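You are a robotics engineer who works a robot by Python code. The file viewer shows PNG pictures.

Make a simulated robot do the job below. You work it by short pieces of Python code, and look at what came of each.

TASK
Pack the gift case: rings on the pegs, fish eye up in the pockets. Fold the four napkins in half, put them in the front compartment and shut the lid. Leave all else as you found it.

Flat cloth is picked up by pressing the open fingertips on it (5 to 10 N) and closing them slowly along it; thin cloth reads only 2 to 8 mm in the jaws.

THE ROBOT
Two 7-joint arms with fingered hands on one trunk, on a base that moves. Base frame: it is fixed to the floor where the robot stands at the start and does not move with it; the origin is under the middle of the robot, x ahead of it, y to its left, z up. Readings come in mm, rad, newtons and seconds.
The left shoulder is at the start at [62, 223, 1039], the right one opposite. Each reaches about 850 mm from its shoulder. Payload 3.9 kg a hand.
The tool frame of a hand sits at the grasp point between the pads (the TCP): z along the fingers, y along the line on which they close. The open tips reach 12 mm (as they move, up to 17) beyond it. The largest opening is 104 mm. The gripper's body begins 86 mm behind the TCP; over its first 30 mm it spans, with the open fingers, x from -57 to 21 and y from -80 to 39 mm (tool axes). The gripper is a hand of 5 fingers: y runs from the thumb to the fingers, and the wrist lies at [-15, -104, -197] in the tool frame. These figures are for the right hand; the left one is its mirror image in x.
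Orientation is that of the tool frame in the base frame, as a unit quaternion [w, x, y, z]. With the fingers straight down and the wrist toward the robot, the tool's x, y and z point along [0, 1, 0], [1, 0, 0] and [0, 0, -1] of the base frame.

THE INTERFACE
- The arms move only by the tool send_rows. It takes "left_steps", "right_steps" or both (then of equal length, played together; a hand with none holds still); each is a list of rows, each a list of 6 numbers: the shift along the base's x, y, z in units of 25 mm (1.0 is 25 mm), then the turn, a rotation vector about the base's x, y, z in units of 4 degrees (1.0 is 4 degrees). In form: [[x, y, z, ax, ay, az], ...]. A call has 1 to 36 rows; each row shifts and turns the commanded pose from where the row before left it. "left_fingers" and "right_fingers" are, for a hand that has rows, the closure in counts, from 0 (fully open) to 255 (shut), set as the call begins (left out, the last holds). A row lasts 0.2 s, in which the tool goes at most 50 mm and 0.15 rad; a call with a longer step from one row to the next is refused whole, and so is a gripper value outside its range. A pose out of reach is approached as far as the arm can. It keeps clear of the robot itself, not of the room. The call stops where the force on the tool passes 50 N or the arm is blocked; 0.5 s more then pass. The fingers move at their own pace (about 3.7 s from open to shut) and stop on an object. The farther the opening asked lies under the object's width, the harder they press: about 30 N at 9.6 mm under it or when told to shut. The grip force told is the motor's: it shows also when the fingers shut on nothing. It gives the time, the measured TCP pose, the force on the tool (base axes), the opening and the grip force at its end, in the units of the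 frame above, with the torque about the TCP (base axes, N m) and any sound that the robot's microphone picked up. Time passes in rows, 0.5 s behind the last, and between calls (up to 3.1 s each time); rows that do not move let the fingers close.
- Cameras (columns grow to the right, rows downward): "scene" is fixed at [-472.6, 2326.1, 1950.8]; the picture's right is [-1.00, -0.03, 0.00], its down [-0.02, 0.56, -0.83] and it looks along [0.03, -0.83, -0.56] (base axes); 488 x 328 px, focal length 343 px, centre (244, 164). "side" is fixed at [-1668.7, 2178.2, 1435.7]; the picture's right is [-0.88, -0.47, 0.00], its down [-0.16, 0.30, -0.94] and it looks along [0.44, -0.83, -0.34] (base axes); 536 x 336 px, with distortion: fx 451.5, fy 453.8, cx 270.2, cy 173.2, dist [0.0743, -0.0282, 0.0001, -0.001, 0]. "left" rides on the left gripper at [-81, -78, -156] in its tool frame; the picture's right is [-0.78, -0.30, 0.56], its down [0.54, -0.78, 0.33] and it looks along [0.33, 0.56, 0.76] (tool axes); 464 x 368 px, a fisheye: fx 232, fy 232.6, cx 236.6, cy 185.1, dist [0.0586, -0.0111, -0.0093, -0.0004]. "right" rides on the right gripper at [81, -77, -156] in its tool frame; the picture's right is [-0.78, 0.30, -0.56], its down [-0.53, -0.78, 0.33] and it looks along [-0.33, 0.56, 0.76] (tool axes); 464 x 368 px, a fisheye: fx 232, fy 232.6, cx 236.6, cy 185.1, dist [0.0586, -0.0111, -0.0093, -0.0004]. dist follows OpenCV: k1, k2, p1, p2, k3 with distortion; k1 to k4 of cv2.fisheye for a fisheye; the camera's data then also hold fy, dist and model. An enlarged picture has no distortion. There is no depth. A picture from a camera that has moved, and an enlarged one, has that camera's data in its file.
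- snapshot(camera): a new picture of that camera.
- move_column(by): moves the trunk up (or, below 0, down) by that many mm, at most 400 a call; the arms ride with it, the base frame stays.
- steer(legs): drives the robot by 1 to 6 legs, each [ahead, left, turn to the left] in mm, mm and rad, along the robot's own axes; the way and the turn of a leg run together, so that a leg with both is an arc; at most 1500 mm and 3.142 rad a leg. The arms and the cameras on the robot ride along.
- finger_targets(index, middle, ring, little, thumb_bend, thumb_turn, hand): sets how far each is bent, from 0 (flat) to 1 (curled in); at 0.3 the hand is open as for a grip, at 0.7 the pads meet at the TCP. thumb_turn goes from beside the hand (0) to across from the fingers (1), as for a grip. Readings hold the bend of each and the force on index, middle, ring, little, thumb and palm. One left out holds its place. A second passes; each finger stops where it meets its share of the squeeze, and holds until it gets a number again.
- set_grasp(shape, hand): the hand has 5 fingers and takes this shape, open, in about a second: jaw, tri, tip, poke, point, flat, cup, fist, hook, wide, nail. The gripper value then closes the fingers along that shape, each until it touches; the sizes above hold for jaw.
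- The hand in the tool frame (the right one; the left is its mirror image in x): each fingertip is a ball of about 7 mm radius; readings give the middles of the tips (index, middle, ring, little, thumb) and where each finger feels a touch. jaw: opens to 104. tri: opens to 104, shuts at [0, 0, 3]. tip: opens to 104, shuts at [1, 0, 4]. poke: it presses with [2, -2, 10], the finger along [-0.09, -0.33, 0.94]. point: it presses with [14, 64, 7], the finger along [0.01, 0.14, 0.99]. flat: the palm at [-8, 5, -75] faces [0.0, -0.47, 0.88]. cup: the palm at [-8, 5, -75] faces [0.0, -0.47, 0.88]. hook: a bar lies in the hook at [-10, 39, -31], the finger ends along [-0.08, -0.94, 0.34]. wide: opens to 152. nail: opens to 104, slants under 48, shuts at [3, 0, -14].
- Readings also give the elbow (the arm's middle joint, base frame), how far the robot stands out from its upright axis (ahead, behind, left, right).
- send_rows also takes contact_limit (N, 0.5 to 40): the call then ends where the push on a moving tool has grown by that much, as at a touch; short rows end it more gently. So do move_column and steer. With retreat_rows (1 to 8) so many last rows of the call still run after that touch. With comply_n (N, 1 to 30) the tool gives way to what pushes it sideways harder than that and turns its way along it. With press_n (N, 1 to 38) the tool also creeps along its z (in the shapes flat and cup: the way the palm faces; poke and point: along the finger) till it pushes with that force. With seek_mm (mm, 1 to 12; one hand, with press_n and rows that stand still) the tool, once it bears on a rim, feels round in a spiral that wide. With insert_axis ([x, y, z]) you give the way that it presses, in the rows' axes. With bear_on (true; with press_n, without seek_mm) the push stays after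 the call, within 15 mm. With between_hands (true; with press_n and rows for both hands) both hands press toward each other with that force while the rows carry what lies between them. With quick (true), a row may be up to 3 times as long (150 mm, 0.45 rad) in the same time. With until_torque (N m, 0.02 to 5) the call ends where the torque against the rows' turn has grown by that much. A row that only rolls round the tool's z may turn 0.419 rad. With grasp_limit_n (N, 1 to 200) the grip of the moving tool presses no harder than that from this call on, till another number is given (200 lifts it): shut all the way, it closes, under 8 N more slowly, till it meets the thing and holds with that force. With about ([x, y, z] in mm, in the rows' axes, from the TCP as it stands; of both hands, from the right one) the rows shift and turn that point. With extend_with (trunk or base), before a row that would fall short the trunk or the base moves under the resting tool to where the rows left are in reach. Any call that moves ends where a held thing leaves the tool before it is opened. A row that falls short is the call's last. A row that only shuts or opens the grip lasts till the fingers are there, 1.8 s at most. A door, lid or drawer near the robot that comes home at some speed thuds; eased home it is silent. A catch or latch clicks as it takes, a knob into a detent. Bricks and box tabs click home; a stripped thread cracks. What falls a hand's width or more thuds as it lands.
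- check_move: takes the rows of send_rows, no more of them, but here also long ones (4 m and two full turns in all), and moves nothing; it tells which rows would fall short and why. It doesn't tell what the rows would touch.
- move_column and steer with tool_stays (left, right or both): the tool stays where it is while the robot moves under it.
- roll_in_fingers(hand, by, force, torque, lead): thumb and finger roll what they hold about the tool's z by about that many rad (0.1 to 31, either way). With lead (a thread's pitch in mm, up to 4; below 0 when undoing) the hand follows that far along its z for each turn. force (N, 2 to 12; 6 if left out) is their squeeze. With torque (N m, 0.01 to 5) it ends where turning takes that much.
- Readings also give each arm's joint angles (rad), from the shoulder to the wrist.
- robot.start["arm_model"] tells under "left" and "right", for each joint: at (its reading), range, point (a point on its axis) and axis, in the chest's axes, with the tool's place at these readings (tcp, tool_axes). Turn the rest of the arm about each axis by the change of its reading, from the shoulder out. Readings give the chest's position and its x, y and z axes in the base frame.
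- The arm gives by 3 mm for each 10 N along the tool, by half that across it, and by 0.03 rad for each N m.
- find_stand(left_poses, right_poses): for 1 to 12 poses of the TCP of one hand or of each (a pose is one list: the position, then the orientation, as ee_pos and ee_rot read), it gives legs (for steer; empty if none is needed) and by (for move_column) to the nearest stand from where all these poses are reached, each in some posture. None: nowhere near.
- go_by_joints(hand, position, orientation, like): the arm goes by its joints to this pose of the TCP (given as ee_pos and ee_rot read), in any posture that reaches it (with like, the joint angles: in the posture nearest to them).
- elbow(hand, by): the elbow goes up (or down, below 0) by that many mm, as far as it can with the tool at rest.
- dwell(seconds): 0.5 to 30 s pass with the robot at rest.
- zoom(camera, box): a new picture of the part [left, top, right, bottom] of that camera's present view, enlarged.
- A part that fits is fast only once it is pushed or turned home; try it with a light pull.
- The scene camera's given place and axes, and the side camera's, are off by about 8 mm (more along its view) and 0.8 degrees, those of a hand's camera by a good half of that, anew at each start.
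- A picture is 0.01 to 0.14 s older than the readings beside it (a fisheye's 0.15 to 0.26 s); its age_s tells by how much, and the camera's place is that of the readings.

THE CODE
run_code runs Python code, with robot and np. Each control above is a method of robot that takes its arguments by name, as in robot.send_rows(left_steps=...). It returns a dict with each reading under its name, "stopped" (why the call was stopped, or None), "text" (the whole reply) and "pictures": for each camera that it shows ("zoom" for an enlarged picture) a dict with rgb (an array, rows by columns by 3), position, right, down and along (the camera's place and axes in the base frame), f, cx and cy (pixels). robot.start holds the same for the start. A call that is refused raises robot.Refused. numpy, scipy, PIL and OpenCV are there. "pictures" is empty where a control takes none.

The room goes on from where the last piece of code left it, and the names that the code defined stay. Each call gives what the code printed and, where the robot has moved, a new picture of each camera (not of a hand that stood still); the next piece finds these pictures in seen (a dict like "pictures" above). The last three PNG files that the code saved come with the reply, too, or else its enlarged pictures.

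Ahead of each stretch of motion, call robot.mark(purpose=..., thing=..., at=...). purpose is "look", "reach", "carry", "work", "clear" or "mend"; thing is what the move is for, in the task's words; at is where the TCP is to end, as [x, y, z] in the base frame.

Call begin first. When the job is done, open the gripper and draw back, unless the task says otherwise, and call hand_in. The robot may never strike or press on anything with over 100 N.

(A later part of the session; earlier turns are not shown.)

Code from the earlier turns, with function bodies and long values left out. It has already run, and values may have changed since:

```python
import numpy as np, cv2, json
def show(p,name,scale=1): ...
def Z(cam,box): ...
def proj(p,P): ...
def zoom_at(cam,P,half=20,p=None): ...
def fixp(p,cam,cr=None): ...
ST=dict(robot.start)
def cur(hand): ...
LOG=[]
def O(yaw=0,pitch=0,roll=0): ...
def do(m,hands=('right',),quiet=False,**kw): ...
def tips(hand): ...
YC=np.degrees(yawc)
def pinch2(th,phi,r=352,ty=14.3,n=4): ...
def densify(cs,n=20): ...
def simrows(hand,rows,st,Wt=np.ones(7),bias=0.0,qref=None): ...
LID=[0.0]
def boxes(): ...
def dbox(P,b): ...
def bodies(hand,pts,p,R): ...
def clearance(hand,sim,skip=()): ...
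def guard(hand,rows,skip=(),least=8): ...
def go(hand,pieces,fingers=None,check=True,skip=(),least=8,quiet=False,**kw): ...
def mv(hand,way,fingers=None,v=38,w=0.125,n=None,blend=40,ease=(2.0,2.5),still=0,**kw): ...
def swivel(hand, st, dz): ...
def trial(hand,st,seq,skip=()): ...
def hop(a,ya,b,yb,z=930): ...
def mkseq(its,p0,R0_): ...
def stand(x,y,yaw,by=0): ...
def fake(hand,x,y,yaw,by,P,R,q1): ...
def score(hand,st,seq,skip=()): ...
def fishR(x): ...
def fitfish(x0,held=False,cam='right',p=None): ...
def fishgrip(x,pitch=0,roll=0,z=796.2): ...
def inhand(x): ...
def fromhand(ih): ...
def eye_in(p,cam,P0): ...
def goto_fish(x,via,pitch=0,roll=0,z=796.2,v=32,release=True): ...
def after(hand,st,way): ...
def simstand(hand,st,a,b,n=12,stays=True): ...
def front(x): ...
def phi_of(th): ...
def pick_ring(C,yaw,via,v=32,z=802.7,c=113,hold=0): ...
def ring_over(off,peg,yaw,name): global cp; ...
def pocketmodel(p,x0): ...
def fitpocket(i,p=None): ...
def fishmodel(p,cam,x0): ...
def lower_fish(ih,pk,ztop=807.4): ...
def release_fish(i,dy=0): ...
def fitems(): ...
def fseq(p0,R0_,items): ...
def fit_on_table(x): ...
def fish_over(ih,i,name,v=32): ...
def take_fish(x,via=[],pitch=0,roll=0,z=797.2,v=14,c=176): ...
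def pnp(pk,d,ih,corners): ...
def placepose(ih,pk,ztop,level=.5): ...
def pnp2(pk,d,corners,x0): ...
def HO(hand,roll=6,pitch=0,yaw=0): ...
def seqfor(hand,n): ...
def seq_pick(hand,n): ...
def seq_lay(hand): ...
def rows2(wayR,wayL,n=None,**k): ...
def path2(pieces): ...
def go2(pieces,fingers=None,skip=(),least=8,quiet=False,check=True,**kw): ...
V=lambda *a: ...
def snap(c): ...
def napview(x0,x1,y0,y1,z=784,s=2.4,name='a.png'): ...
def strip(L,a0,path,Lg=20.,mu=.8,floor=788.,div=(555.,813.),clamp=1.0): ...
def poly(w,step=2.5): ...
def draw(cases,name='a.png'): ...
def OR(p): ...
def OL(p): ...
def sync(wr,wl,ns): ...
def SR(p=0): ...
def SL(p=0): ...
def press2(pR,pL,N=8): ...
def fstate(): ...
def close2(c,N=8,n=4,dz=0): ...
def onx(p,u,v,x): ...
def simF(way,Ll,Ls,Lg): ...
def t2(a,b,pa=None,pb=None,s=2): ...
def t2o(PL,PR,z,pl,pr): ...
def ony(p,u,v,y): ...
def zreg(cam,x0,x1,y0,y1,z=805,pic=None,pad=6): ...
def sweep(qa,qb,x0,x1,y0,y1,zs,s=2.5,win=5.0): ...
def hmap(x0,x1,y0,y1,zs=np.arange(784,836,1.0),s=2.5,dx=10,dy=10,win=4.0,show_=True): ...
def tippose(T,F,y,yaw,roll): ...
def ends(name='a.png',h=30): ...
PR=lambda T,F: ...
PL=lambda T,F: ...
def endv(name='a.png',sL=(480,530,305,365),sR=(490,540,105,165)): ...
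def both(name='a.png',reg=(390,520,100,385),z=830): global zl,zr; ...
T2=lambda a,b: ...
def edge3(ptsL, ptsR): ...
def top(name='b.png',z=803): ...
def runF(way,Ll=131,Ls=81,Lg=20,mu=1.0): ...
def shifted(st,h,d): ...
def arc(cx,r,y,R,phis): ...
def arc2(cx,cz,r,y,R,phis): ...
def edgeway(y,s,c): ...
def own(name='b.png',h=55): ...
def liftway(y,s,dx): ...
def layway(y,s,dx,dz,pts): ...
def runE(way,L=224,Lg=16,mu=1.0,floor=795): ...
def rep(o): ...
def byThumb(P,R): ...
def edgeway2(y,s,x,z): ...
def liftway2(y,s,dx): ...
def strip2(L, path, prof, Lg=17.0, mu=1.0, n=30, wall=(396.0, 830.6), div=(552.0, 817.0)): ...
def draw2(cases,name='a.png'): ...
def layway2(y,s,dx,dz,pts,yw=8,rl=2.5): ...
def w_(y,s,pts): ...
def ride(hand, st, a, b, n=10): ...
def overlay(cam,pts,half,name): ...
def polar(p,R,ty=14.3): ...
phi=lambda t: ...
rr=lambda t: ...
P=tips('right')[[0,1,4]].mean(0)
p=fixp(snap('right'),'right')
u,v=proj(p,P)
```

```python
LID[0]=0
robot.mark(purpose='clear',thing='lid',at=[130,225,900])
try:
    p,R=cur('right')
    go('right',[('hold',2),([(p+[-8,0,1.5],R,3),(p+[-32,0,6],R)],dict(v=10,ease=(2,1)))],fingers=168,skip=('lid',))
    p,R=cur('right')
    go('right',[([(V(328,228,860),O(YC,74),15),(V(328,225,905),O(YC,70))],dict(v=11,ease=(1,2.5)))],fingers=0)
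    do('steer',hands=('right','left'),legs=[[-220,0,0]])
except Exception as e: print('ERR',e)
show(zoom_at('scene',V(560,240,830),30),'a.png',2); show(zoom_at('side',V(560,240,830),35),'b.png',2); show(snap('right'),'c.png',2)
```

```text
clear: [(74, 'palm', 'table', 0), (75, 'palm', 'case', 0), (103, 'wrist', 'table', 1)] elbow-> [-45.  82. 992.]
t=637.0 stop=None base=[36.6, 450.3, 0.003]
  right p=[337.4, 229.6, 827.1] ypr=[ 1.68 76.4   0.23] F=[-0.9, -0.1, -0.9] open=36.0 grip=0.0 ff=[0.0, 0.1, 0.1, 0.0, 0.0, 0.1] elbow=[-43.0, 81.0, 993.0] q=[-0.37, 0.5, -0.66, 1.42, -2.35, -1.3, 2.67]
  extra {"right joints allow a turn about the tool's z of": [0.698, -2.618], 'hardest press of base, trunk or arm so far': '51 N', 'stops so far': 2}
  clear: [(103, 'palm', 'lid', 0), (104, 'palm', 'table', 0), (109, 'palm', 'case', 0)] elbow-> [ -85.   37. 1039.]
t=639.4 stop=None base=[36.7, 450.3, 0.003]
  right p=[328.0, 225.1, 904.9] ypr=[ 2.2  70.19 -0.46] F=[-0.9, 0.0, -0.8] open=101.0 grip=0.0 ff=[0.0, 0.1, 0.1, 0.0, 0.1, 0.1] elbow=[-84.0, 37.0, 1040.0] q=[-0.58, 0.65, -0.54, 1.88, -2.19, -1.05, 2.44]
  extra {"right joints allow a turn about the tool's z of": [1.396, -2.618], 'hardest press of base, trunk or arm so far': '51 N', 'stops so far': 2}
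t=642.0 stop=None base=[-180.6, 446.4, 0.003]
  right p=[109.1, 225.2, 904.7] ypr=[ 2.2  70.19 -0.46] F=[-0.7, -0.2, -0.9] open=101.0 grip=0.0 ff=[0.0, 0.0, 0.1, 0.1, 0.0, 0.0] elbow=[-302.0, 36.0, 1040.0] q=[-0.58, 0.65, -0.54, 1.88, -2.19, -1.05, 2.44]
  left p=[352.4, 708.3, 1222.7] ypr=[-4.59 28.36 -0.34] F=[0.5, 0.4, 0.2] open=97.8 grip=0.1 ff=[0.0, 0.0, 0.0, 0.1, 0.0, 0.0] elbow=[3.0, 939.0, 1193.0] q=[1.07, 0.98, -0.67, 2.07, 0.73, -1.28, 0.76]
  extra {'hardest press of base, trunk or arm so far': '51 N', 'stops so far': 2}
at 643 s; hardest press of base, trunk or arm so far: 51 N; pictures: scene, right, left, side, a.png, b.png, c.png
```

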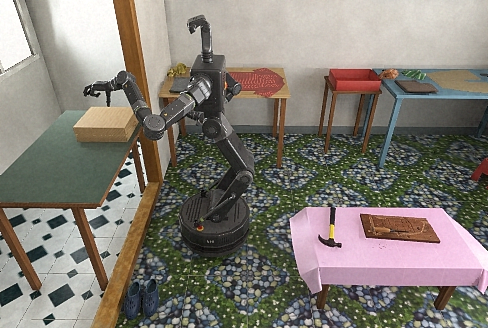

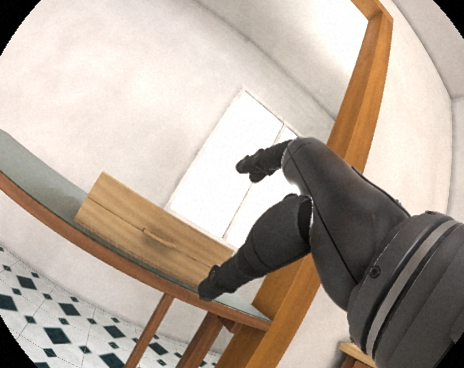

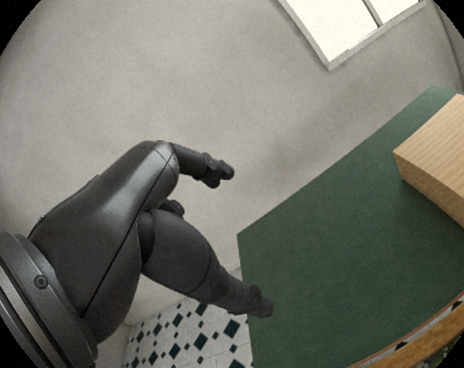

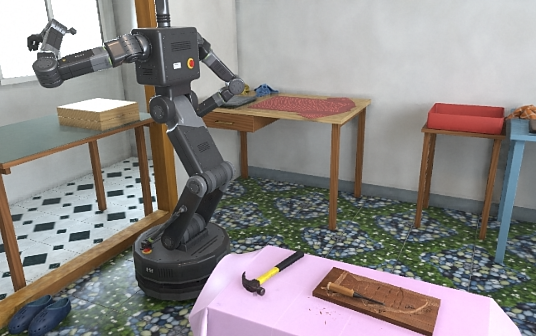

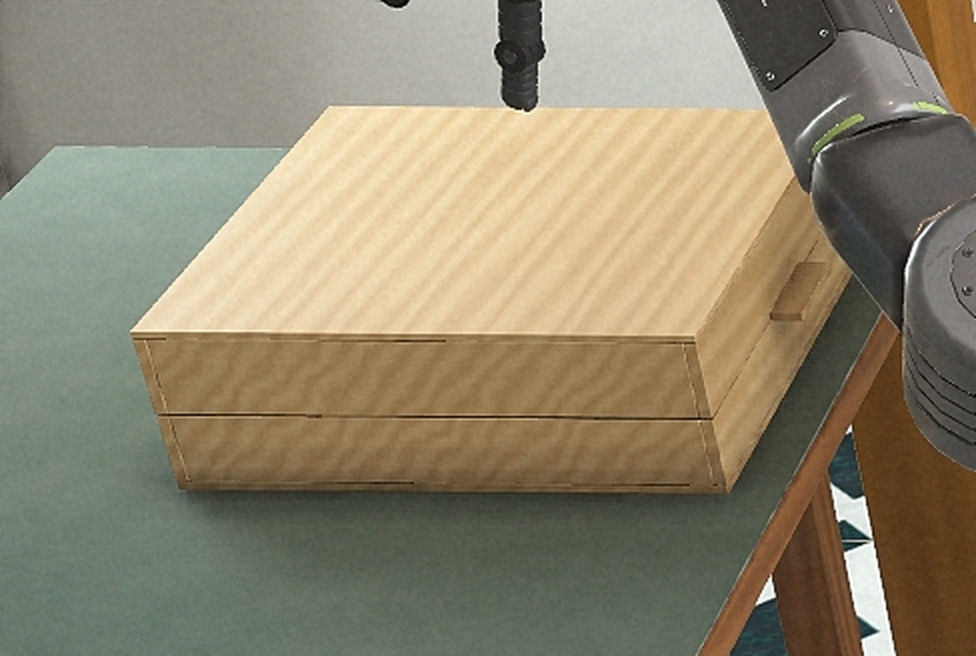

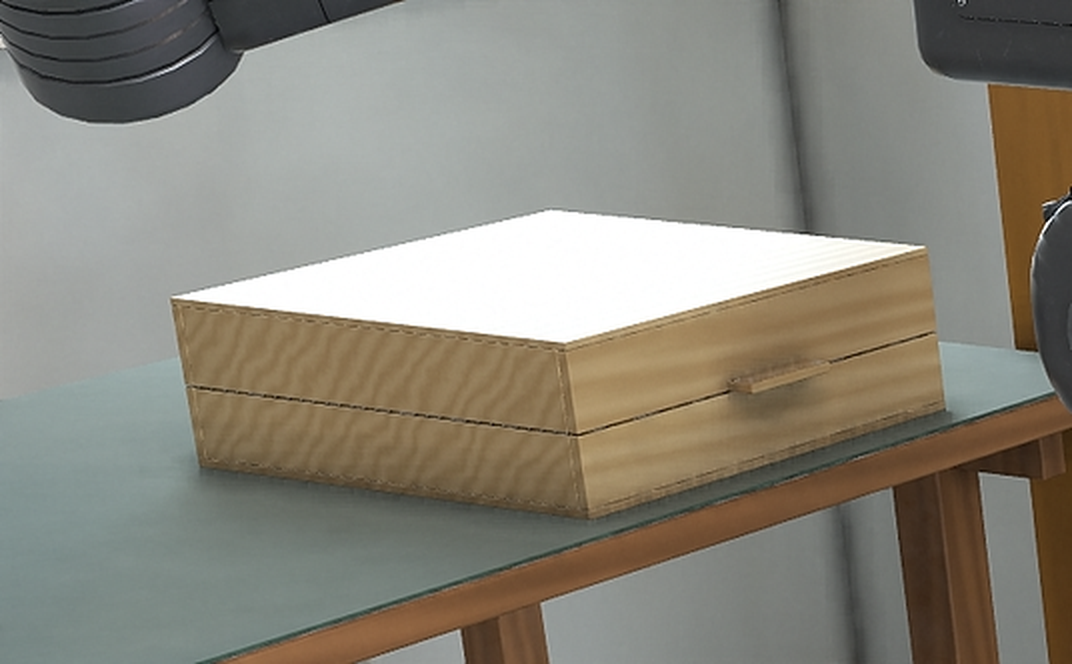

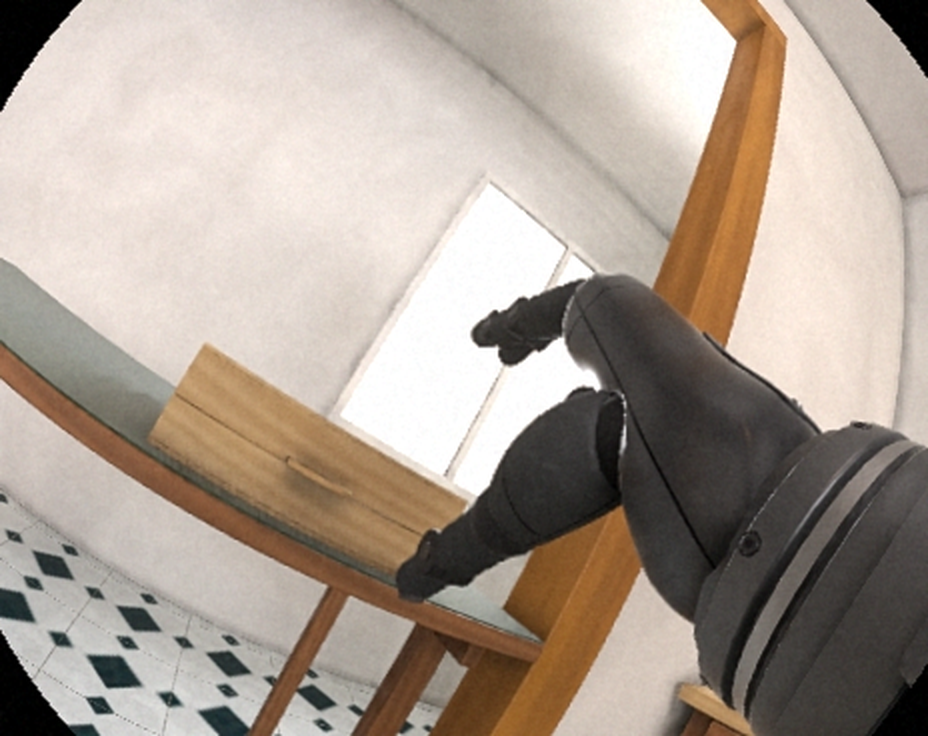

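```python
for c,n in(('scene','a.png'),('side','b.png')):
    a=robot.start['pictures'][c]['rgb']; b=snap(c)['rgb']
    show(np.hstack([a,b]),n,1.8)
```

```text
at 645 s; hardest press of base, trunk or arm so far: 51 N; pictures: a.png, b.png
```

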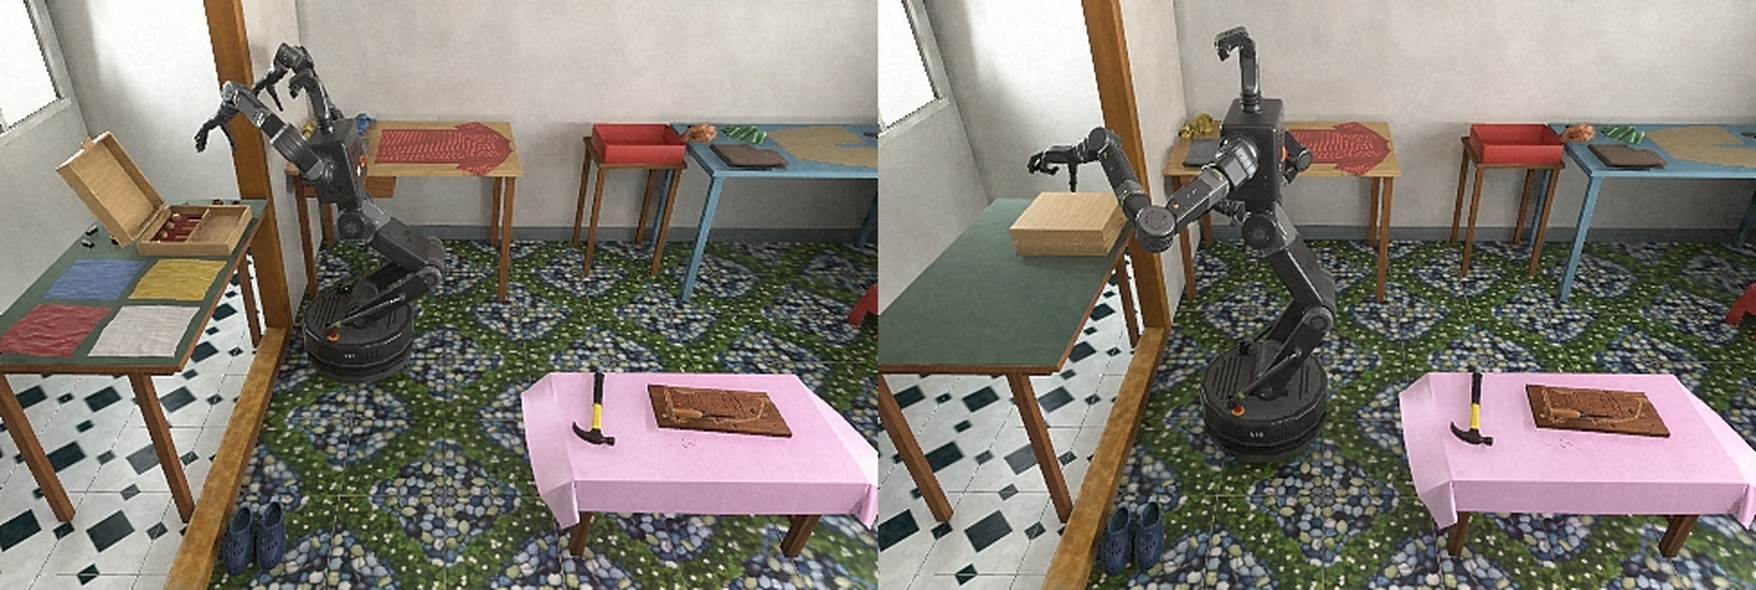

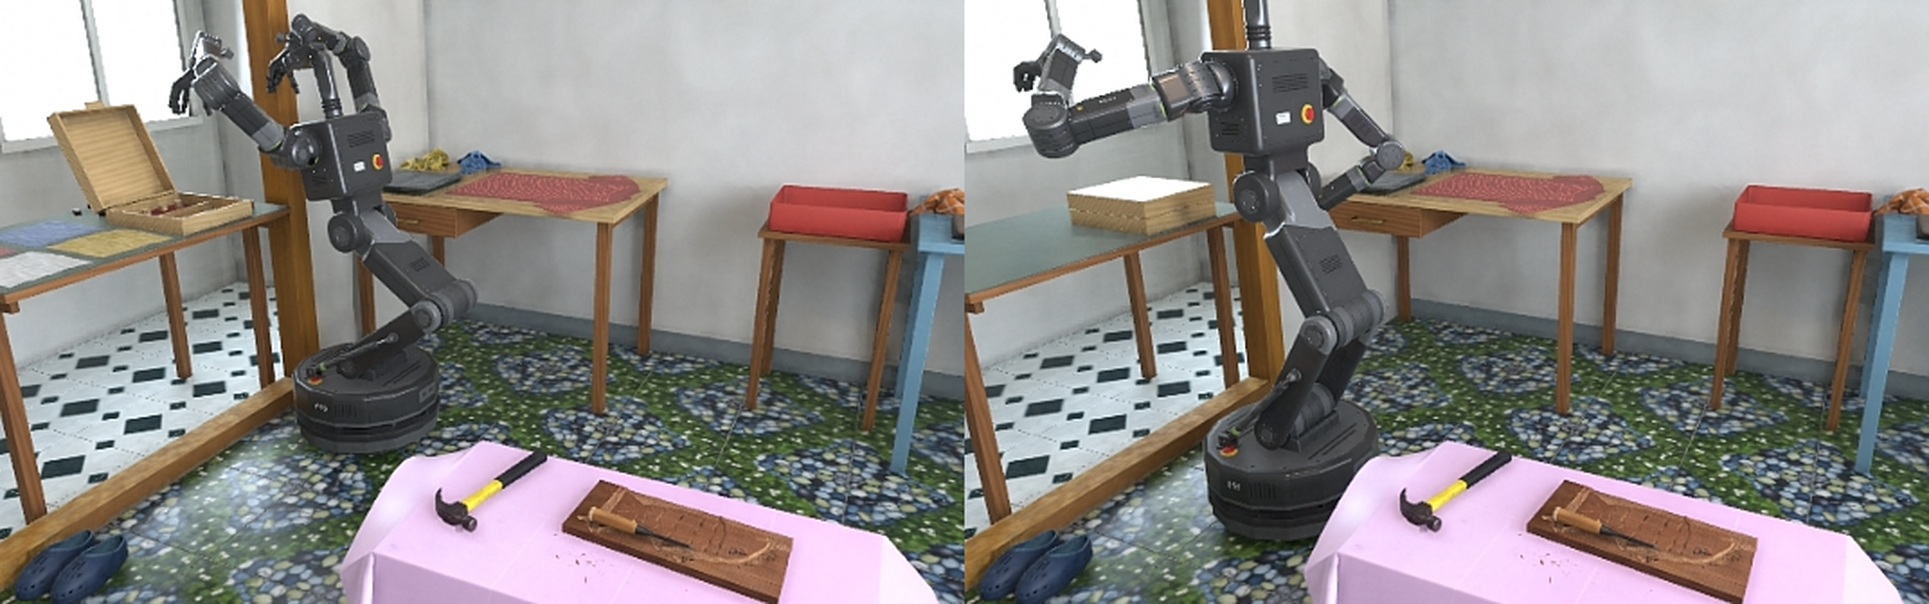

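Request:
hand_in()

```text
Handed in.
```

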